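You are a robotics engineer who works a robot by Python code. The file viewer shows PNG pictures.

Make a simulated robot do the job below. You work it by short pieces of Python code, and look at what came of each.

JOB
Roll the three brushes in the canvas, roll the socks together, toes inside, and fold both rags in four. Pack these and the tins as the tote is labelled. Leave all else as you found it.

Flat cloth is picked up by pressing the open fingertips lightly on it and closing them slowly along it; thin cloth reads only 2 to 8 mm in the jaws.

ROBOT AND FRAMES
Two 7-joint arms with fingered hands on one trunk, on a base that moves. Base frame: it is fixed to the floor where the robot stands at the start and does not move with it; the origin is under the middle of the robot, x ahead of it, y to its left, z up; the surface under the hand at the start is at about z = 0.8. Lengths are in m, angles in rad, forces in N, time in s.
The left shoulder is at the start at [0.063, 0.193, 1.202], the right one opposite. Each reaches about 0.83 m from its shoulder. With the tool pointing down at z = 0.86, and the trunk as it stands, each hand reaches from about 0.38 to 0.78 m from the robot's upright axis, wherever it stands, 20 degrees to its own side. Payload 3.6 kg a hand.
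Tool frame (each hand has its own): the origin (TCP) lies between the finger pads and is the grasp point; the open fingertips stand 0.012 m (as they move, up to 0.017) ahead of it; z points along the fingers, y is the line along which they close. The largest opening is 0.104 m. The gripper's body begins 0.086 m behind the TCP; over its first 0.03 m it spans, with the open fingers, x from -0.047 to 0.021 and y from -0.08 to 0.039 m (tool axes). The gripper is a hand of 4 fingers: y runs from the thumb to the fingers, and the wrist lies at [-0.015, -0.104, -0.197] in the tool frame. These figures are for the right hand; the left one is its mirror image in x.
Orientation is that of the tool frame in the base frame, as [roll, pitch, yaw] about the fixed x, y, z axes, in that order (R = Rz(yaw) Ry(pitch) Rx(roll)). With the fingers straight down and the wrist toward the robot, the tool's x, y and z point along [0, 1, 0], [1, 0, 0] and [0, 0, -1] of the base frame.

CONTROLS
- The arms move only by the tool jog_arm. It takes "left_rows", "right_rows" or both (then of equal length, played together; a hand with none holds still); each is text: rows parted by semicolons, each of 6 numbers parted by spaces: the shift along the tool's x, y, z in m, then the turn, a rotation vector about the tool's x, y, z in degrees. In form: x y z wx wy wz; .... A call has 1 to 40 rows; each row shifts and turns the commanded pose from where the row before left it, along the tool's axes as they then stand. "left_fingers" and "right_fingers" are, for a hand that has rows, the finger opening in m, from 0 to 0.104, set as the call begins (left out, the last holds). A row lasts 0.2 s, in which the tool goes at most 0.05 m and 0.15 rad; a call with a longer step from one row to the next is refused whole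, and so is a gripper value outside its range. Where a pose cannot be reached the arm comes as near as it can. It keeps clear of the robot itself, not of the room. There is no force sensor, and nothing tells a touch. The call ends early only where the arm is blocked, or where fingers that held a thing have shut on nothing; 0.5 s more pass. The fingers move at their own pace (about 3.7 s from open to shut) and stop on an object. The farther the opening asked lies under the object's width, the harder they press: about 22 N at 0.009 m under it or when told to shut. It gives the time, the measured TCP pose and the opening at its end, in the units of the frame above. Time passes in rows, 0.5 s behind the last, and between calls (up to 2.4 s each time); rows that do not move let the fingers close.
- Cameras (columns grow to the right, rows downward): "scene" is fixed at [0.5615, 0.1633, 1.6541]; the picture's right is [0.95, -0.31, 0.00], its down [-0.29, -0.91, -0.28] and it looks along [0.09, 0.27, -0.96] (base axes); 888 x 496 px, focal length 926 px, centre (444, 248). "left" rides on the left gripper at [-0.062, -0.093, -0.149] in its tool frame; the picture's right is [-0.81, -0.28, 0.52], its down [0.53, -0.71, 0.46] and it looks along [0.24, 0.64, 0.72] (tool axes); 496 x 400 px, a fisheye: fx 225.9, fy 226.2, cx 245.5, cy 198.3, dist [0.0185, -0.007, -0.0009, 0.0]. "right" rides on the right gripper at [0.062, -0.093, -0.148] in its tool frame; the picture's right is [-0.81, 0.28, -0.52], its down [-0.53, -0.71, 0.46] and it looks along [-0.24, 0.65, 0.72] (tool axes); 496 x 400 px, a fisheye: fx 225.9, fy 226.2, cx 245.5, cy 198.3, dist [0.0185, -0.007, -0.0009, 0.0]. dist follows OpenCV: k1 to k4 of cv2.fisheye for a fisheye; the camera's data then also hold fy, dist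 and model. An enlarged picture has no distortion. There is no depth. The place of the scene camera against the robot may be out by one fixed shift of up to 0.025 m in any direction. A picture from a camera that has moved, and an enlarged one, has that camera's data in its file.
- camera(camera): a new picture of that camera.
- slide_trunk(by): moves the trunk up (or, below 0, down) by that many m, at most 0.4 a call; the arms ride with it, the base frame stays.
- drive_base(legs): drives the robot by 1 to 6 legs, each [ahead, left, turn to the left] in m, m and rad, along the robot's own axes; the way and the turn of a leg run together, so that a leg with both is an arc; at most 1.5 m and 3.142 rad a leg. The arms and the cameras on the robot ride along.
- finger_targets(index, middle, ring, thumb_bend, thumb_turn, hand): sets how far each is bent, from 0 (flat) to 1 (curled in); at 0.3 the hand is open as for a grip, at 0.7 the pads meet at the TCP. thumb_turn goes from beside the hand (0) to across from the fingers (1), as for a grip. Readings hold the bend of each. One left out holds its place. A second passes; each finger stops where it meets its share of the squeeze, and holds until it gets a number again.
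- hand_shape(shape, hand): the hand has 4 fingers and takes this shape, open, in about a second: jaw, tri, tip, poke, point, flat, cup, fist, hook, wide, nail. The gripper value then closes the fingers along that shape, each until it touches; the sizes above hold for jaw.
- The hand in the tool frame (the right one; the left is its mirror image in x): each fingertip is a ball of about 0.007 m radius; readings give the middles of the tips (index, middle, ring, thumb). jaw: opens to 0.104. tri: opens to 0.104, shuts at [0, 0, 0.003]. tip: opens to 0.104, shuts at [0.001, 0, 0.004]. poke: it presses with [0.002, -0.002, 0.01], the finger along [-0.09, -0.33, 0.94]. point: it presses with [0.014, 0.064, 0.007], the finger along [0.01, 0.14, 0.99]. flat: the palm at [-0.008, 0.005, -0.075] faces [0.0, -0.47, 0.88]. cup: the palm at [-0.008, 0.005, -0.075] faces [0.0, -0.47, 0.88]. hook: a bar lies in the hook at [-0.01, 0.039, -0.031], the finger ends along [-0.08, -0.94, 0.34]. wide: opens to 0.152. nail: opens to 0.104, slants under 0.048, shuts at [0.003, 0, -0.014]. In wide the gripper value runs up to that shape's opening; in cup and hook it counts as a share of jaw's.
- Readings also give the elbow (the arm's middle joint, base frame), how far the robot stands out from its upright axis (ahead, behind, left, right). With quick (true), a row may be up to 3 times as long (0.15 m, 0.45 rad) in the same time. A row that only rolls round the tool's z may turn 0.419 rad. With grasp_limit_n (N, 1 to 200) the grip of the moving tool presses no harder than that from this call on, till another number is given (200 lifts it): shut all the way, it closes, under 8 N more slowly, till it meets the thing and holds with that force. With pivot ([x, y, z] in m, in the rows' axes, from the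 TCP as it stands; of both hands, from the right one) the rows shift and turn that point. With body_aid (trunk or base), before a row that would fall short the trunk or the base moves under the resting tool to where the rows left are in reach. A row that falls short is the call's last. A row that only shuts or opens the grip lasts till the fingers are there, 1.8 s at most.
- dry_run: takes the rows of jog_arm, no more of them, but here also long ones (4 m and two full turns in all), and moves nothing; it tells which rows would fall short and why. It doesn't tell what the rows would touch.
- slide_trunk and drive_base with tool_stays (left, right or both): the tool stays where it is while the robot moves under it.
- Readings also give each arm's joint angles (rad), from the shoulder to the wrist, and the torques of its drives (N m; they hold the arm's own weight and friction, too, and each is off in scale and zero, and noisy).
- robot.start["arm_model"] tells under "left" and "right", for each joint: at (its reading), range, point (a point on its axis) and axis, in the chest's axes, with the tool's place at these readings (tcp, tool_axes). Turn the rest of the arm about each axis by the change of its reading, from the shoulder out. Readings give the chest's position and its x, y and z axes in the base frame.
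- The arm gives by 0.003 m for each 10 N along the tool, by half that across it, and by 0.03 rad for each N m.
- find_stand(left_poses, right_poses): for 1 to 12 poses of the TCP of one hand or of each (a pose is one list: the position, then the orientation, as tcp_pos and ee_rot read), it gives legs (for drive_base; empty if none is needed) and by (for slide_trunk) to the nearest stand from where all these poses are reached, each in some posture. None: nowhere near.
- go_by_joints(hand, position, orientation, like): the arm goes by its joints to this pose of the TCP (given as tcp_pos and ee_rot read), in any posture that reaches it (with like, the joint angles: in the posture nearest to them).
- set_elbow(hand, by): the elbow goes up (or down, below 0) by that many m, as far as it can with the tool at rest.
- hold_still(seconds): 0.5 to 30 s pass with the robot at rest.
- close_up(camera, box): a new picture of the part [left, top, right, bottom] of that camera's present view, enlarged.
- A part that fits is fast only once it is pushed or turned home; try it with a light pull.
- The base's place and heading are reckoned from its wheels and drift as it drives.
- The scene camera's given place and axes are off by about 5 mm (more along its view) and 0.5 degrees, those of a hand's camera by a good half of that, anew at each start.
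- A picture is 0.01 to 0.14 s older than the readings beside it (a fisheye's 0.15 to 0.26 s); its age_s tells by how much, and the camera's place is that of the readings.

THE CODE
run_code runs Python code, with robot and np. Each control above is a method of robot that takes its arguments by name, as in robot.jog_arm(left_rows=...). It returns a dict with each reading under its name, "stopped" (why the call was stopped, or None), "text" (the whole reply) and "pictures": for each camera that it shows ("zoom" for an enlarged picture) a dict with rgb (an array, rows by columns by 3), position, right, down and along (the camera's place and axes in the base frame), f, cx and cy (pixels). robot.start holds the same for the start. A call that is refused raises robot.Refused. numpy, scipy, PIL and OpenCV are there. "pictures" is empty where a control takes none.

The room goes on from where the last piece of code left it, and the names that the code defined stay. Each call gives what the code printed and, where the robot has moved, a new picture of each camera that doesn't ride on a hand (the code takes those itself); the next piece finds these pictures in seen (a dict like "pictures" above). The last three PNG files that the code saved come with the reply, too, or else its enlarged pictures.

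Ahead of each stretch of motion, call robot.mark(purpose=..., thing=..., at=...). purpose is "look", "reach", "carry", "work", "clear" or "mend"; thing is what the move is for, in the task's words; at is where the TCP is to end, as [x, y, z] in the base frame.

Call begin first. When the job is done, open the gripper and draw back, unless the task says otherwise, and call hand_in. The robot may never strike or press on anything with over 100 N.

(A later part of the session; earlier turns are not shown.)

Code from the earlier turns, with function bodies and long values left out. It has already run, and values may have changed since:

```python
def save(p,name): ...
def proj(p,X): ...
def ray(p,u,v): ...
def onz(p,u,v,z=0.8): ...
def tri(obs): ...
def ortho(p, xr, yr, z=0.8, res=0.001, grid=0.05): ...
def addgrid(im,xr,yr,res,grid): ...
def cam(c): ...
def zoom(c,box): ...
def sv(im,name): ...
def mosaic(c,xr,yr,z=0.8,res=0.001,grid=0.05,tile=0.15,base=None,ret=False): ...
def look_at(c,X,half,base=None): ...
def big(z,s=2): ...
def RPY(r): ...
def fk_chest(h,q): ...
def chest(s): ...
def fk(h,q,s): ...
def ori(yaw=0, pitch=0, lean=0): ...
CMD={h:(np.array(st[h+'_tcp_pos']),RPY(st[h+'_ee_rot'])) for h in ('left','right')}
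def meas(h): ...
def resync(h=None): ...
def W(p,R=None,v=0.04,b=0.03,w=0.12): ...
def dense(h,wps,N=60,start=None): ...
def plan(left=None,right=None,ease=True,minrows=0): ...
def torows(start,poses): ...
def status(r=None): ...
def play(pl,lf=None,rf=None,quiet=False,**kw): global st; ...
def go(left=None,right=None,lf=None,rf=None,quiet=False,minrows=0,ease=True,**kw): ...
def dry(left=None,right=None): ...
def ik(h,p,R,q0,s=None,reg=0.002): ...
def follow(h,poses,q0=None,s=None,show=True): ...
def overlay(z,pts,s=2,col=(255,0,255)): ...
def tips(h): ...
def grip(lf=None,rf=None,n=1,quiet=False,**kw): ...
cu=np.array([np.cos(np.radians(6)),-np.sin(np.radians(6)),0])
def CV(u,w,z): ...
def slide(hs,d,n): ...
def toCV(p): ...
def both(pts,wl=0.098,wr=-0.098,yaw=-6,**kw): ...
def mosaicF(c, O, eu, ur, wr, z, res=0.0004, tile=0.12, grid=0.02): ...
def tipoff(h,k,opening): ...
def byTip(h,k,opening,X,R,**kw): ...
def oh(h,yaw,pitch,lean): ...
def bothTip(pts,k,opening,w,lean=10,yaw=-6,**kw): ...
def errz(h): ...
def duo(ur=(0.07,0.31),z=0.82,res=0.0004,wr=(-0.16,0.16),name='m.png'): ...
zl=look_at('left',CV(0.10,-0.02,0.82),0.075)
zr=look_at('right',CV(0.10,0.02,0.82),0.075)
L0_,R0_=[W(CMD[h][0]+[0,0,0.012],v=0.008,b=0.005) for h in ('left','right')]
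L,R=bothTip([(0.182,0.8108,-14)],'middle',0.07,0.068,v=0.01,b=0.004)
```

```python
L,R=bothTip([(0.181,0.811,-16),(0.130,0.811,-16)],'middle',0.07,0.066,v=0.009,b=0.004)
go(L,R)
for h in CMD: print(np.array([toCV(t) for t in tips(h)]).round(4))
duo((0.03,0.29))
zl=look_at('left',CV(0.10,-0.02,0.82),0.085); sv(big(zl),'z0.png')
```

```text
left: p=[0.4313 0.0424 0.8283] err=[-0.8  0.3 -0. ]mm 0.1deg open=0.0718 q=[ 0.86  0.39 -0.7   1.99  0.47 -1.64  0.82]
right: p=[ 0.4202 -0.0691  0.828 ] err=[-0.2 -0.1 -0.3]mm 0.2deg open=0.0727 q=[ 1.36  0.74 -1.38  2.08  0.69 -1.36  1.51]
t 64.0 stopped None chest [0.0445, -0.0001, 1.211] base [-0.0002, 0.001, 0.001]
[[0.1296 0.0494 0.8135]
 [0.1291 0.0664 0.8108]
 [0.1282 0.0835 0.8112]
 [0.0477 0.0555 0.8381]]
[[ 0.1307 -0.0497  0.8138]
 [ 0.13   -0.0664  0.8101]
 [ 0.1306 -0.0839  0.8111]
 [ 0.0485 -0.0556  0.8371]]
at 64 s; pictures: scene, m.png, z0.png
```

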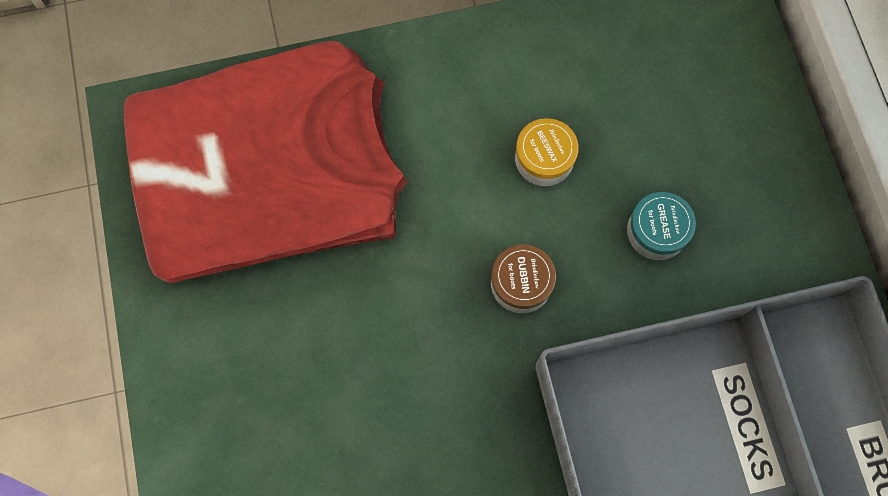

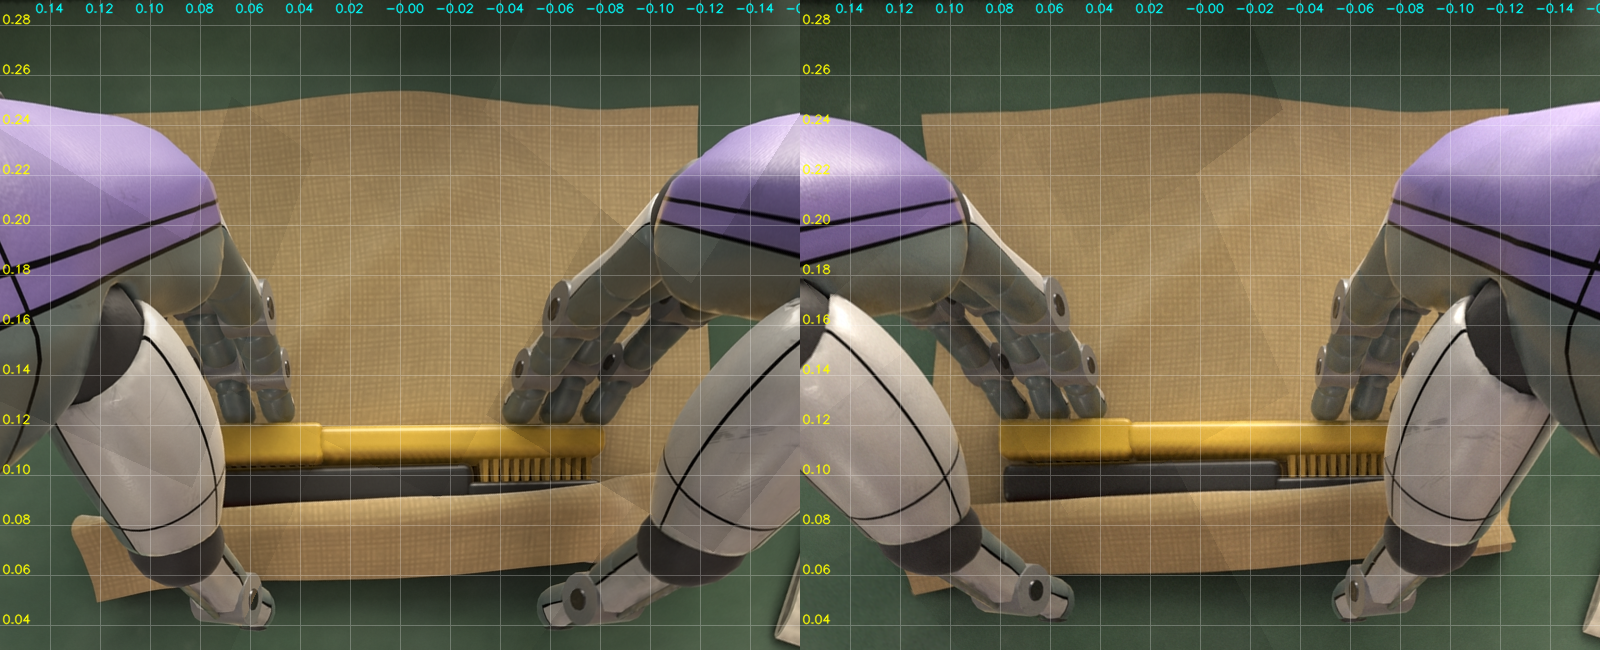

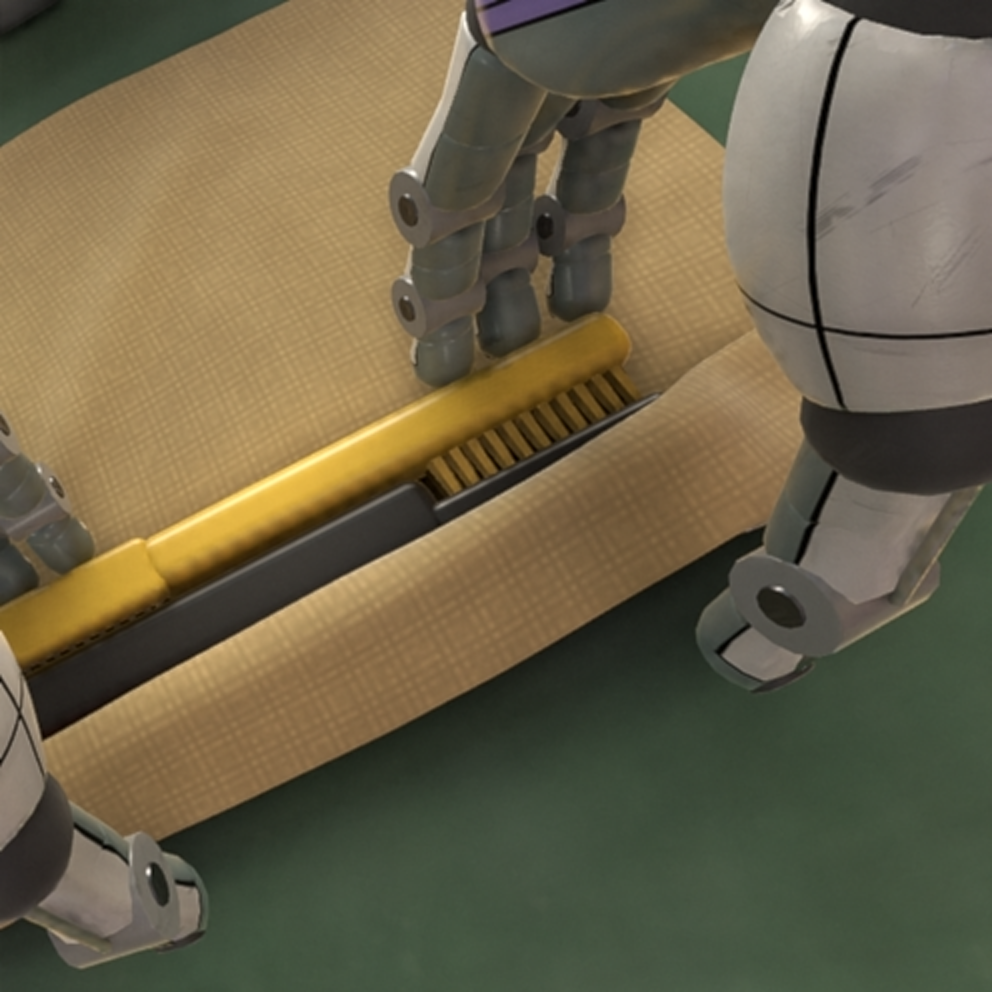

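```python
zl_prev=zl
L,R=bothTip([(0.130,0.811,3.5)],'middle',0.072,0.066,v=0.009,w_=0) if False else bothTip([(0.130,0.811,3.5)],'middle',0.072,0.066,v=0.009)
for w in L+R: w['w']=0.08
go(L,R)
for h in CMD: print(np.array([toCV(t) for t in tips(h)]).round(4))
duo((0.02,0.16),z=0.815)
zl=look_at('left',CV(0.07,-0.03,0.815),0.06); sv(big(zl),'z0.png')
zr=look_at('right',CV(0.07,0.03,0.815),0.06); sv(big(zr),'z1.png')
```

```text
left: p=[0.4263 0.0424 0.8153] err=[-1.3 -0.1  1.1]mm 0.1deg open=0.0718 q=[ 0.65  0.5  -0.76  2.15  0.11 -1.31  0.88]
right: p=[ 0.4155 -0.0682  0.8147] err=[-0.4  0.4  0.5]mm 0.1deg open=0.0727 q=[ 1.21  0.76 -1.48  2.22  0.12 -1.39  1.68]
t 65.7 stopped None chest [0.0442, -0.0001, 1.2111] base [-0.0002, 0.001, 0.001]
[[0.1273 0.0489 0.8147]
 [0.1277 0.0659 0.812 ]
 [0.1268 0.0829 0.812 ]
 [0.0415 0.0552 0.8096]]
[[ 0.1283 -0.0494  0.8149]
 [ 0.1289 -0.0661  0.8111]
 [ 0.1291 -0.0836  0.8123]
 [ 0.0418 -0.055   0.8092]]
at 66 s; pictures: scene, m.png, z0.png, z1.png
```

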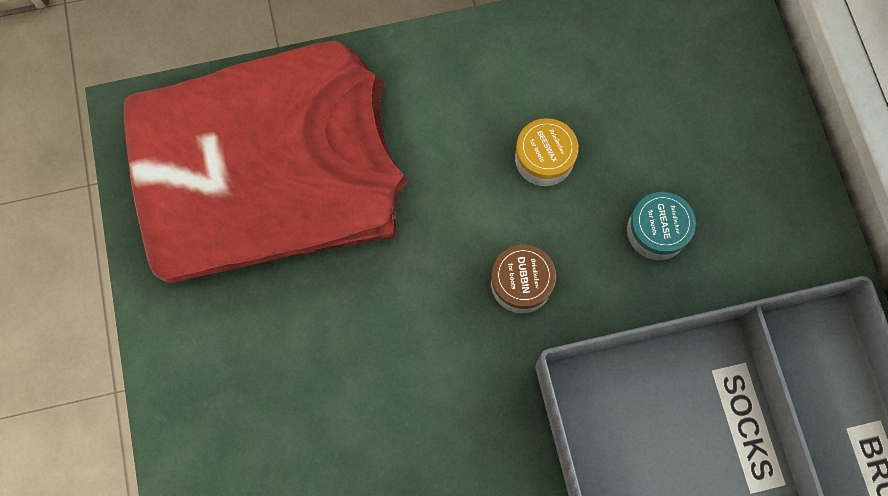

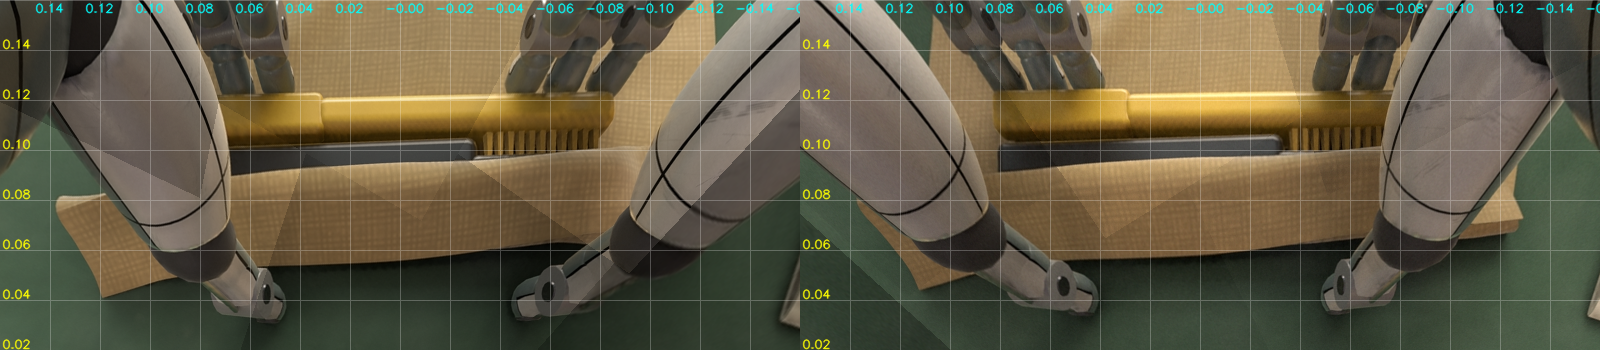

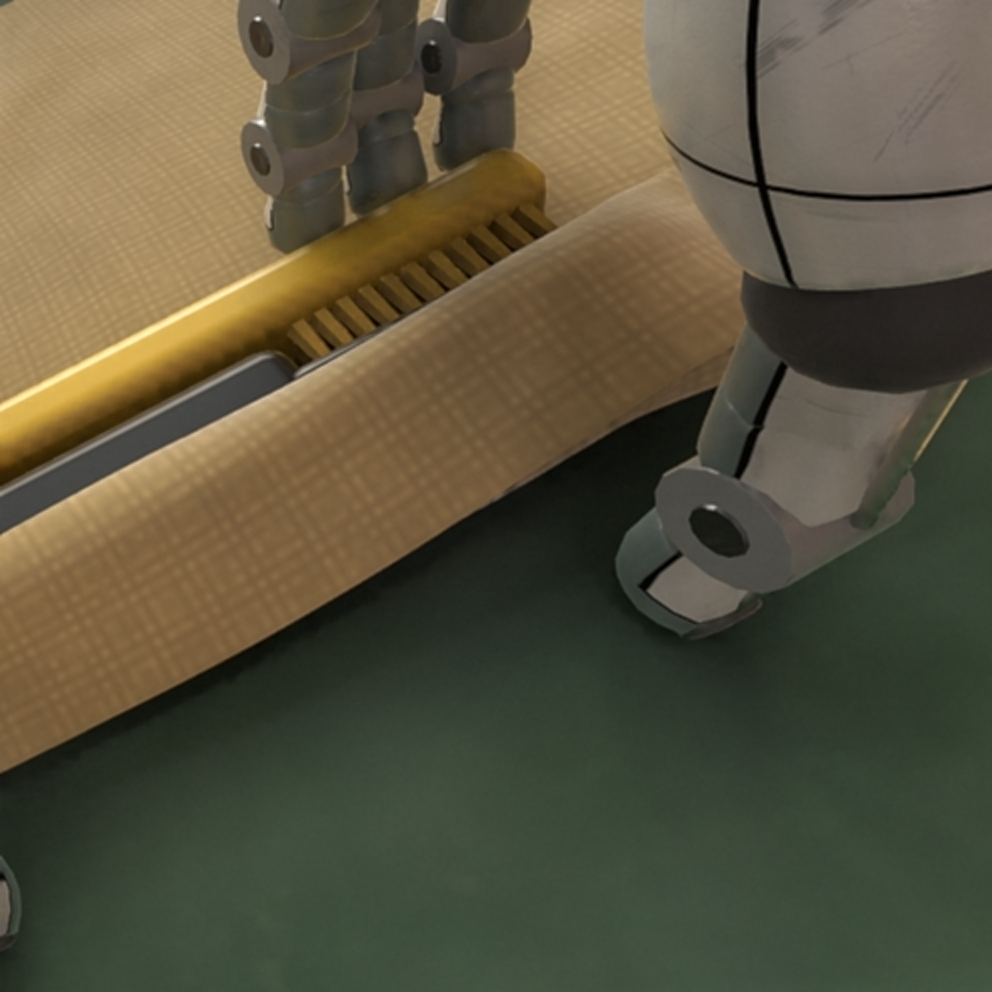

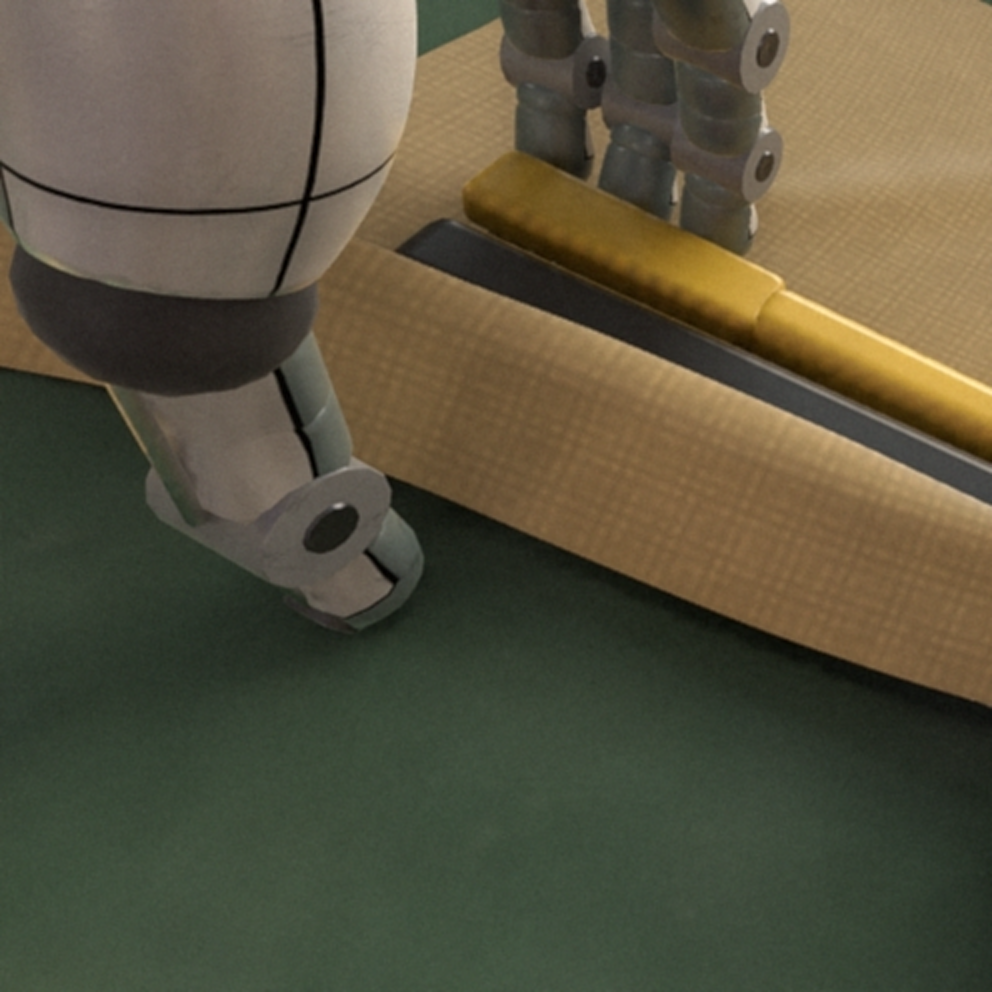

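```python
pr=CMD['right'][0].copy()
go(right=[W(pr+0.021*cu+[0,0,0.0003],v=0.007,b=0.003),W(pr+0.0235*cu+[0,0,0.02],v=0.007)])
for h in CMD: print(np.array([toCV(t) for t in tips(h)]).round(4))
zl=look_at('left',CV(0.07,-0.01,0.815),0.075); sv(big(zl),'z0.png')
zr=look_at('right',CV(0.07,0.01,0.815),0.075); sv(big(zr),'z1.png')
```

```text
left: p=[0.4265 0.0425 0.8146] err=[-1.1 -0.   0.4]mm 0.1deg open=0.0672 q=[ 0.65  0.5  -0.76  2.15  0.11 -1.31  0.88]
right: p=[ 0.4382 -0.0709  0.8336] err=[-1.1  0.1 -0.6]mm 0.1deg open=0.0708 q=[ 1.27  0.76 -1.45  2.2   0.21 -1.38  1.64]
t 67.6 stopped None chest [0.0442, -0.0, 1.2111] base [-0.0002, 0.001, 0.001]
[[0.1275 0.049  0.814 ]
 [0.1279 0.066  0.8113]
 [0.1269 0.0831 0.8113]
 [0.0426 0.0556 0.8096]]
[[ 0.1512 -0.0497  0.8338]
 [ 0.1505 -0.0651  0.8298]
 [ 0.152  -0.0839  0.8313]
 [ 0.0655 -0.0547  0.8291]]
at 68 s; pictures: scene, z0.png, z1.png
```

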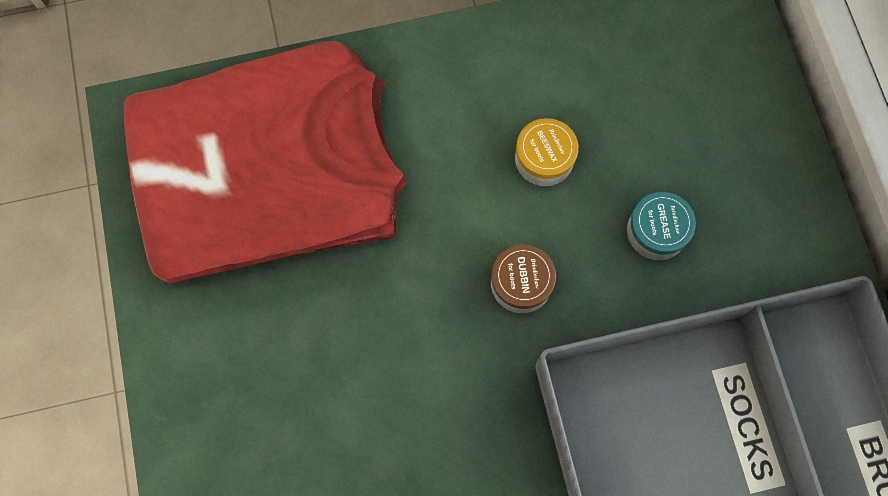

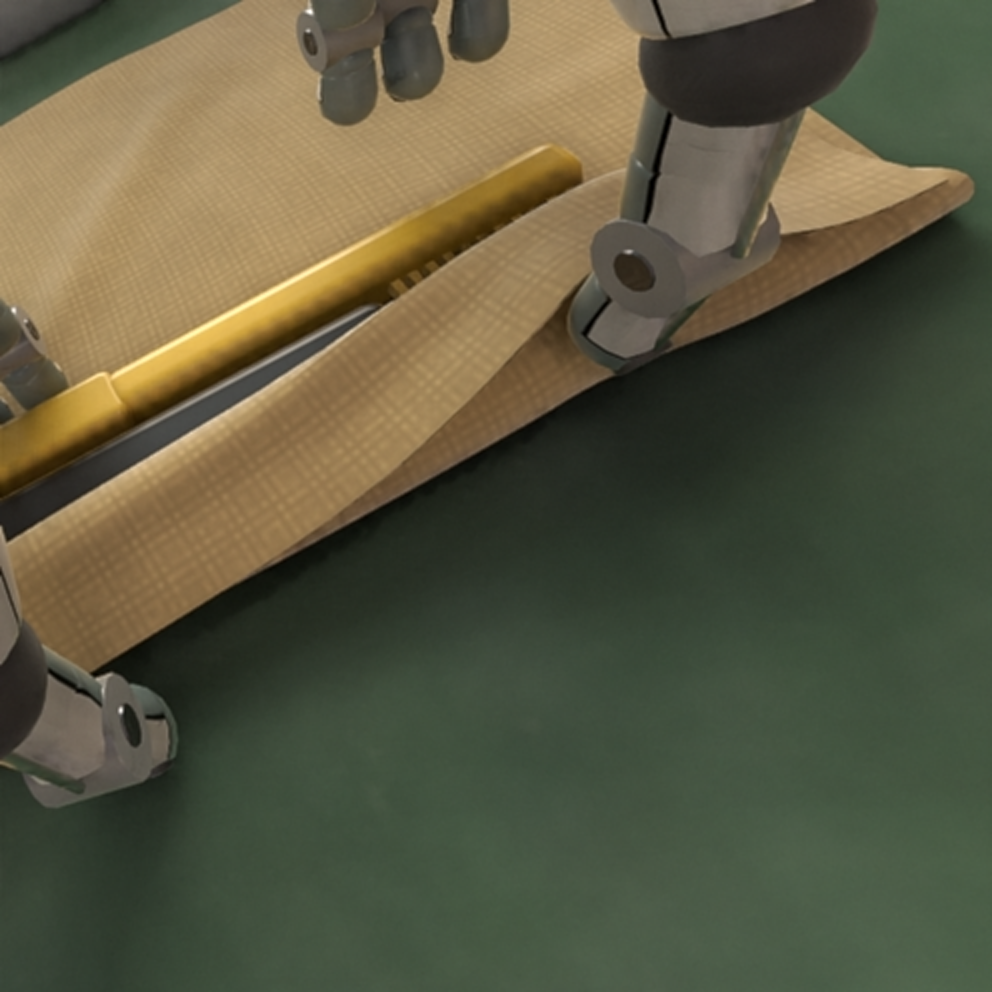

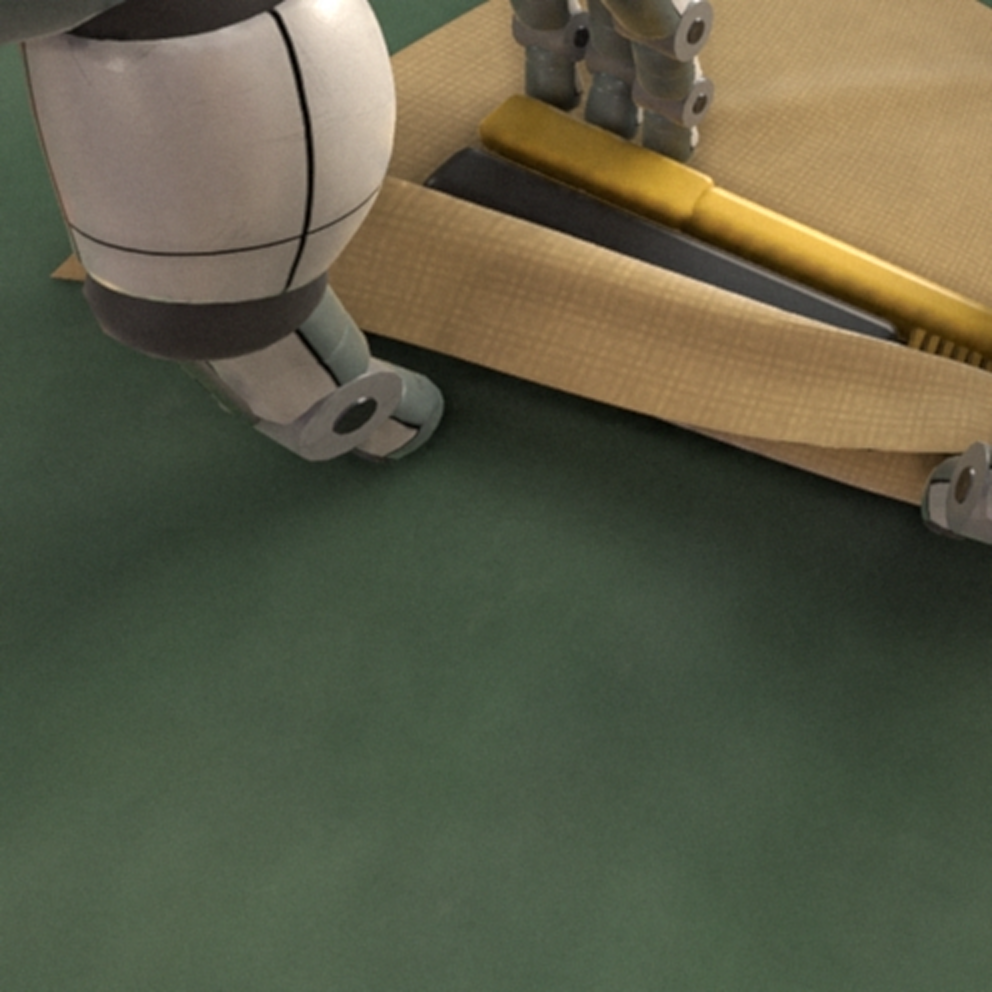

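```python
pr=CMD['right'][0].copy()
go(right=[W(pr+0.012*cu+[0,0,0.004],v=0.007,b=0.006),W(pr+0.028*cu+[0,0,0.003],v=0.007)])
for h in CMD: print(np.array([toCV(t) for t in tips(h)]).round(4))
zl=look_at('left',CV(0.08,-0.01,0.815),0.085); sv(big(zl),'z0.png')
zr=look_at('right',CV(0.08,0.01,0.815),0.085); sv(big(zr),'z1.png')
duo((0.02,0.16),z=0.815)
```

```text
left: p=[0.4267 0.0424 0.8147] err=[-0.9 -0.1  0.5]mm 0.1deg open=0.0678 q=[ 0.65  0.5  -0.76  2.15  0.11 -1.31  0.88]
right: p=[ 0.4664 -0.0742  0.8363] err=[-0.7 -0.2 -0.9]mm 0.0deg open=0.0708 q=[ 1.33  0.75 -1.44  2.12  0.27 -1.32  1.61]
t 69.1 stopped None chest [0.0445, -0.0, 1.2103] base [-0.0002, 0.001, 0.001]
[[0.1277 0.049  0.8141]
 [0.1281 0.0659 0.8114]
 [0.1271 0.083  0.8114]
 [0.043  0.0556 0.8092]]
[[ 0.1796 -0.0501  0.8364]
 [ 0.1788 -0.0654  0.8324]
 [ 0.1804 -0.0842  0.8339]
 [ 0.0939 -0.0551  0.8318]]
at 69 s; pictures: scene, z0.png, z1.png, m.png
```

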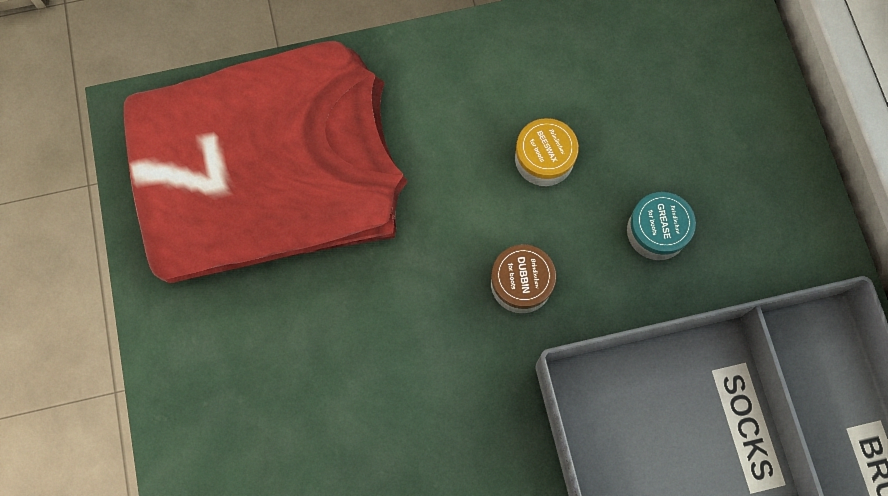

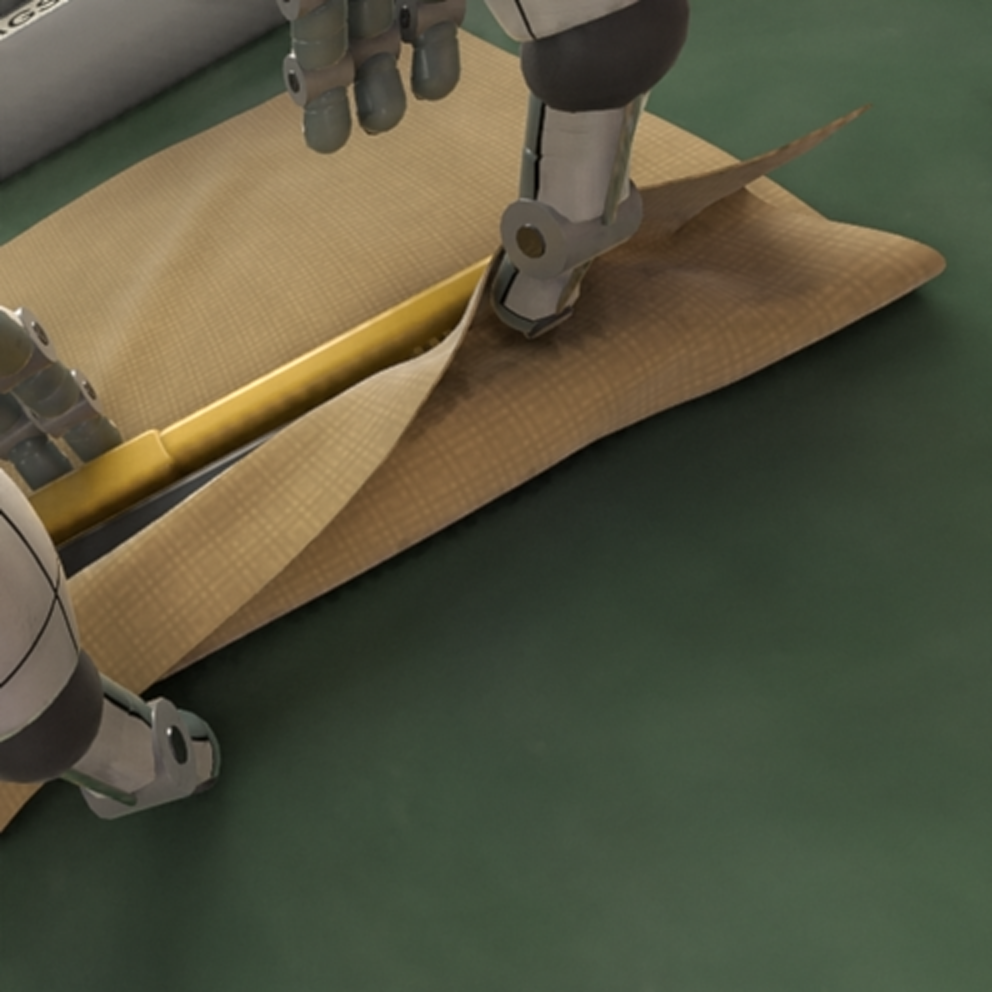

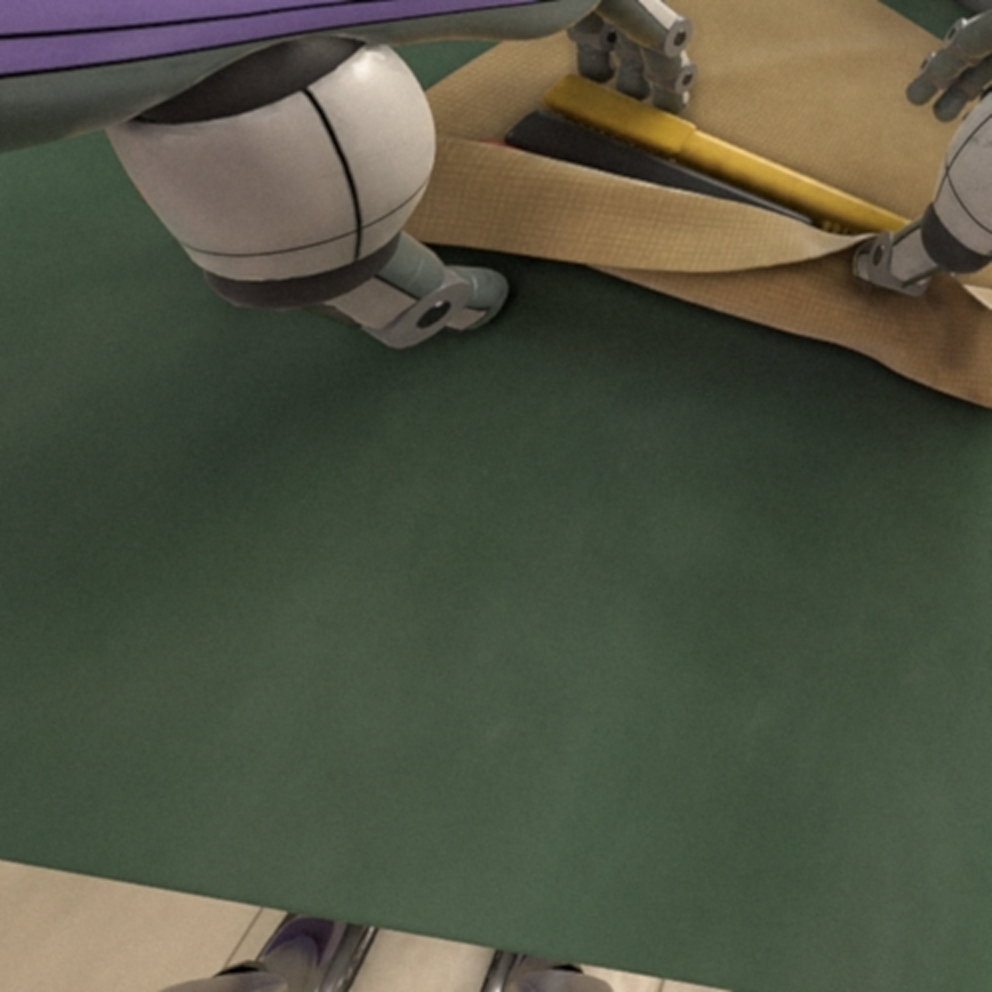

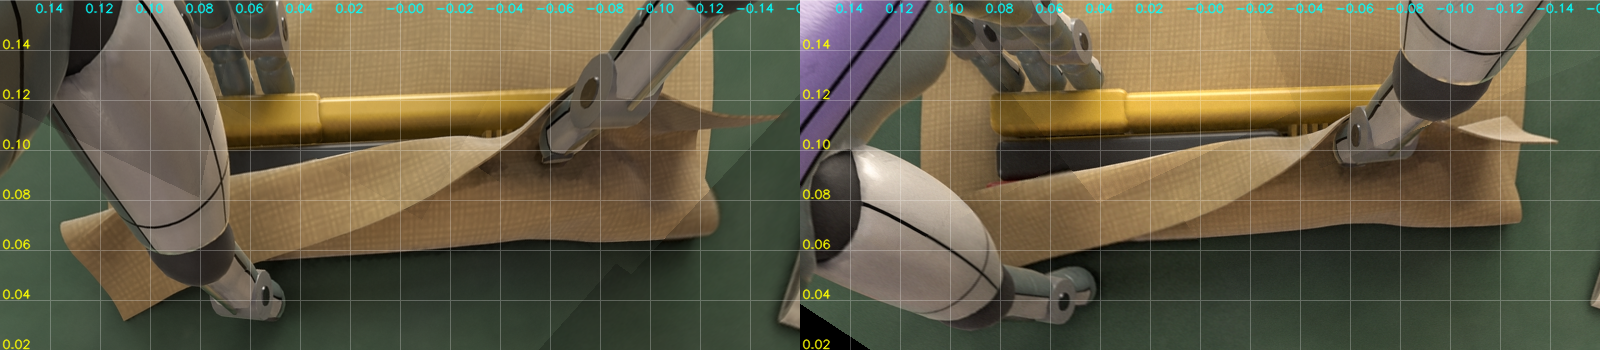

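```python
def thumbpath(h,pts,opening,lean=10,**kw): return [byTip(h,'thumb',opening,CV(u,w,z),oh(h,-6,th,lean),**kw) for u,w,z,th in pts]
L=thumbpath('left',[(0.046,0.036,0.8098,6),(0.0605,0.036,0.810,6),(0.0615,0.050,0.820,5),(0.066,0.064,0.831,3.5),(0.093,0.068,0.8325,3.5)],0.072,lean=12,v=0.008,b=0.004)
R=thumbpath('right',[(0.094,-0.072,0.8322,3.5)]*5,0.072,v=0.008)
dry(L,R)
go(L,R)
for h in CMD: print(np.array([toCV(t) for t in tips(h)]).round(4))
zl=look_at('left',CV(0.09,-0.01,0.815),0.085); sv(big(zl),'z0.png')
zr=look_at('right',CV(0.09,0.01,0.815),0.085); sv(big(zr),'z1.png')
```

```text
every row is in reach
left fingertips at the last pose, as now bent (base frame): [[0.519, 0.039, 0.838], [0.521, 0.056, 0.835], [0.523, 0.073, 0.834], [0.435, 0.054, 0.833]]
right fingertips at the last pose, as now bent (base frame): [[0.507, -0.088, 0.837], [0.505, -0.105, 0.834], [0.504, -0.122, 0.835], [0.422, -0.085, 0.832]]
left: p=[0.4777 0.0496 0.8377] err=[-1.  -0.4 -0.4]mm 0.2deg open=0.0701 q=[ 0.78  0.48 -0.71  2.04  0.26 -1.29  0.83]
right: p=[ 0.4642 -0.0902  0.8373] err=[-0.7  0.3 -0.5]mm 0.1deg open=0.0708 q=[ 1.32  0.81 -1.43  2.14  0.27 -1.29  1.6 ]
t 72.2 stopped None chest [0.0445, -0.0, 1.2106] base [-0.0002, 0.001, 0.001]
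[[0.1776 0.0614 0.8373]
 [0.1781 0.0783 0.8341]
 [0.1771 0.0954 0.8336]
 [0.093  0.0679 0.8322]]
[[ 0.1791 -0.0661  0.8375]
 [ 0.1783 -0.0815  0.8335]
 [ 0.1799 -0.1003  0.835 ]
 [ 0.0934 -0.0713  0.8328]]
at 73 s; pictures: scene, z0.png, z1.png
```

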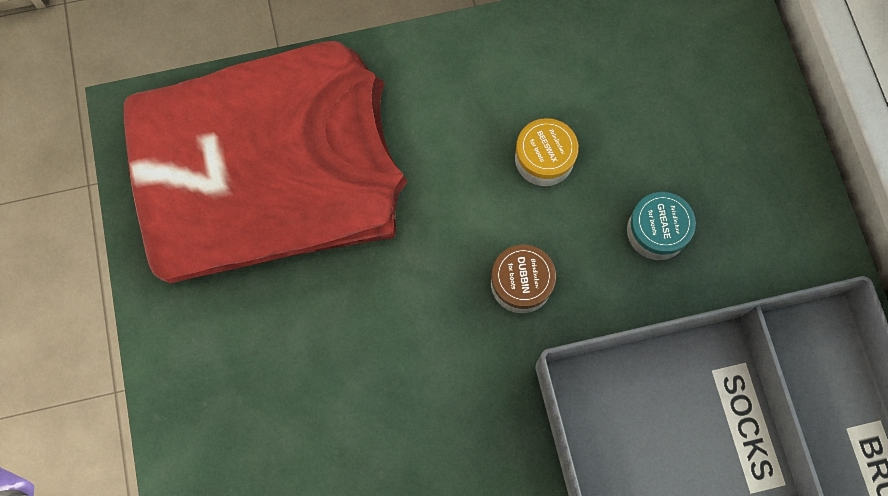

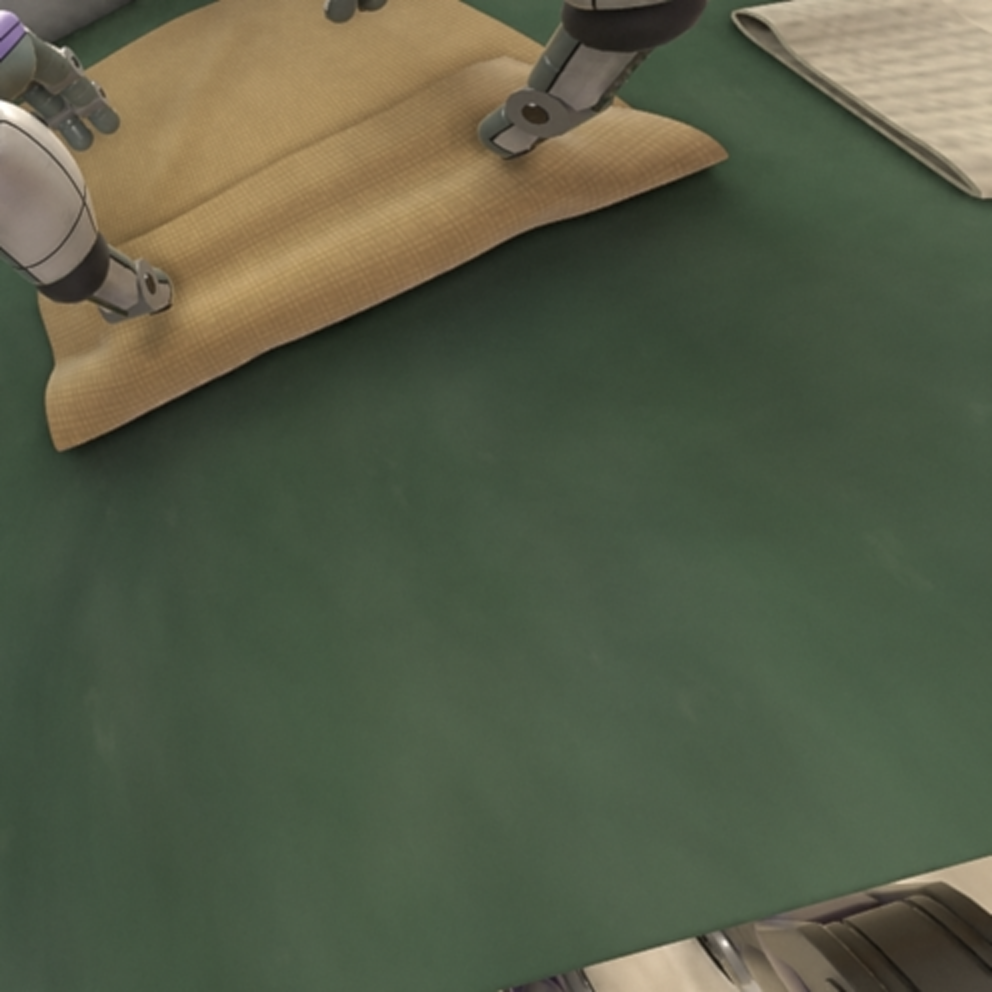

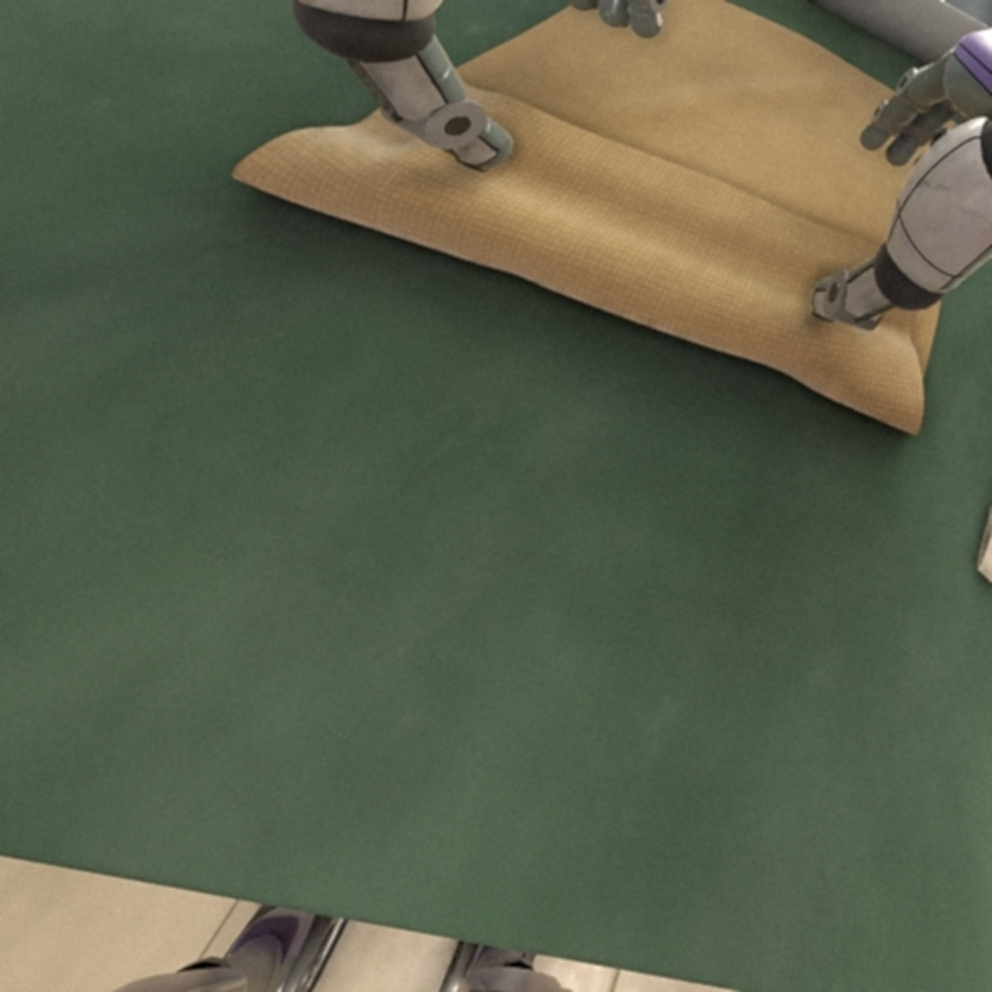

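```python
duo((0.03,0.19),z=0.818)
```

```text
at 73 s; pictures: m.png
```

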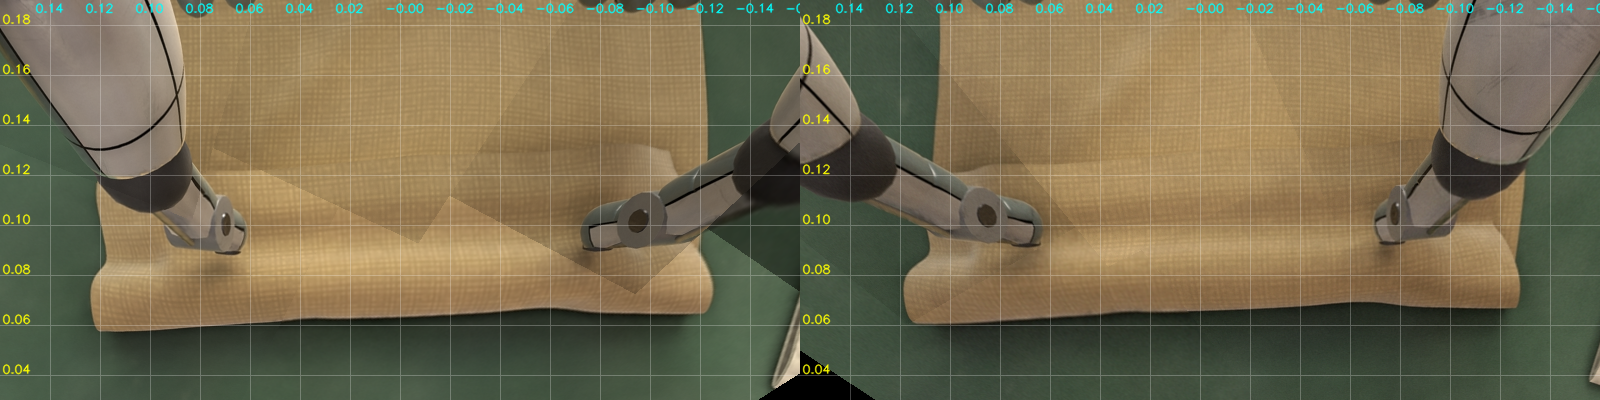

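```python
duo((0.10,0.35),z=0.802)
```

```text
at 73 s; pictures: m.png
```

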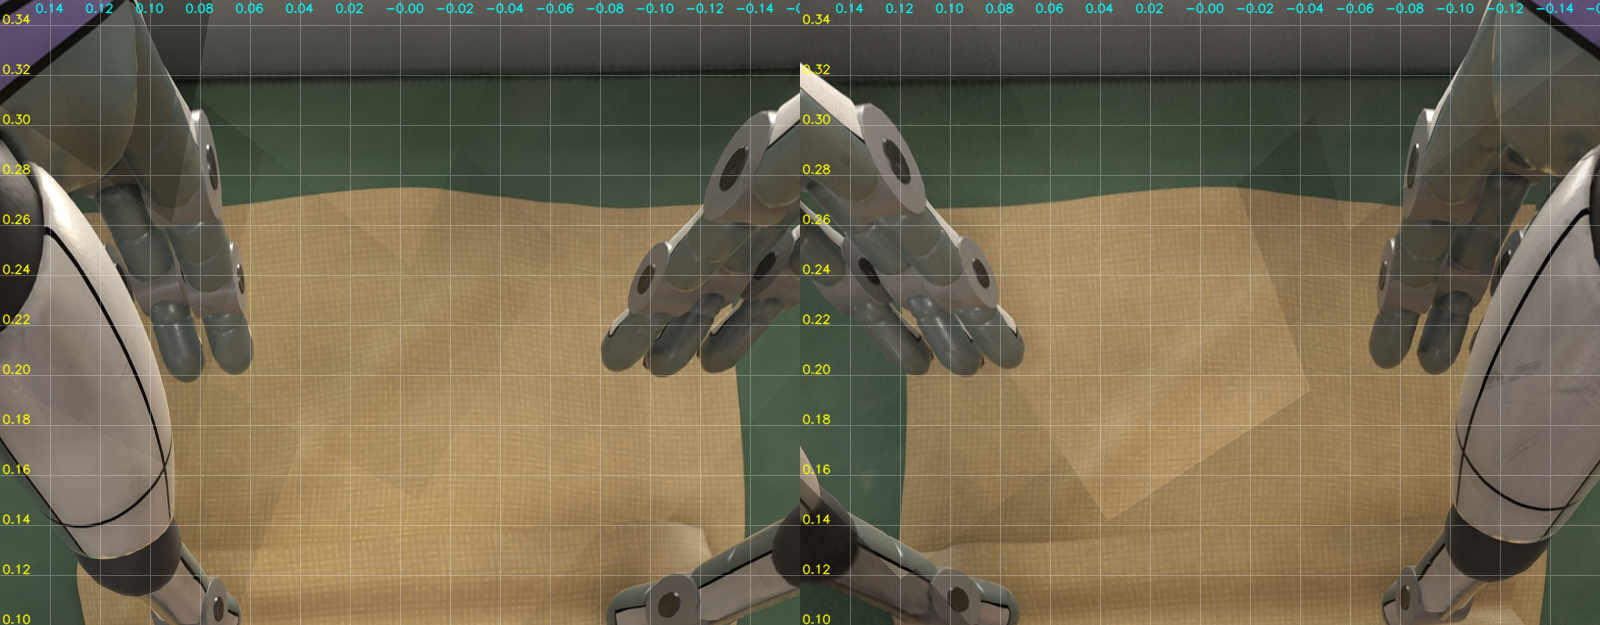

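```python
op=0.034
PL=CV(0.267-0.004-0.0245,0.087,0.811); PR=CV(0.267-0.004-0.0245,-0.100,0.811)
robot.mark(purpose='reach',thing='canvas',at=PL.tolist())
L=[W(CMD['left'][0]+[0,0,0.008]+0.03*cu,b=0.02,v=0.02),W(PL+[0,0,0.022],ori(-6,0.3),v=0.025,b=0.012),W(PL,v=0.008)]
R=[W(CMD['right'][0]+[0,0,0.008]+0.03*cu,b=0.02,v=0.02),W(PR+[0,0,0.022],ori(-6,0.3),v=0.025,b=0.012),W(PR,v=0.008)]
go(L,R,lf=op,rf=op)
for h in CMD: print(np.array([toCV(t) for t in tips(h)]).round(4))
robot.mark(purpose='work',thing='canvas',at=PL.tolist())
play(slide(CMD,-0.005*cu,3),0.019,0.019,grasp_limit_n=6)
for h in CMD: print(np.array([toCV(t) for t in tips(h)]).round(4))
z=look_at('left',PL+[0.0,-0.03,0],0.07); sv(big(z),'z0.png')
z=look_at('right',PR+[0.0,0.03,0],0.07); sv(big(z),'z1.png')
```

```text
left: p=[0.5815 0.0573 0.8132] err=[-0.8 -0.3  2.2]mm 0.1deg open=0.0338 q=[ 1.08  0.31 -0.8   1.54  0.26 -1.27  0.68]
right: p=[ 0.5621 -0.1284  0.8126] err=[-0.6 -0.   1.6]mm 0.1deg open=0.0332 q=[ 1.46  0.66 -1.44  1.69  0.48 -1.19  1.32]
t 74.7 stopped None chest [0.0439, 0.0, 1.2105] base [-0.0002, 0.001, 0.001]
[[0.2613 0.0806 0.8095]
 [0.2621 0.0977 0.8099]
 [0.2614 0.115  0.8125]
 [0.2128 0.0868 0.8102]]
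[[ 0.2609 -0.0939  0.8085]
 [ 0.2619 -0.111   0.8088]
 [ 0.2625 -0.1267  0.8128]
 [ 0.2129 -0.0999  0.8085]]
left: p=[0.5768 0.0578 0.8123] err=[-0.5 -0.3  1.3]mm 0.2deg open=0.0193 q=[ 1.06  0.32 -0.8   1.57  0.26 -1.28  0.68]
right: p=[ 0.5577 -0.1275  0.812 ] err=[-0.1  0.4  1. ]mm 0.1deg open=0.0187 q=[ 1.45  0.67 -1.44  1.71  0.47 -1.2   1.32]
t 75.8 stopped None chest [0.0446, -0.0, 1.2103] base [-0.0001, 0.001, 0.001]
[[0.2471 0.0808 0.8095]
 [0.2477 0.0977 0.8096]
 [0.2451 0.114  0.8112]
 [0.2212 0.0868 0.8113]]
[[ 0.2463 -0.0937  0.8094]
 [ 0.2489 -0.1106  0.8077]
 [ 0.2462 -0.1267  0.8123]
 [ 0.2206 -0.0977  0.8098]]
at 77 s; pictures: scene, z0.png, z1.png
```

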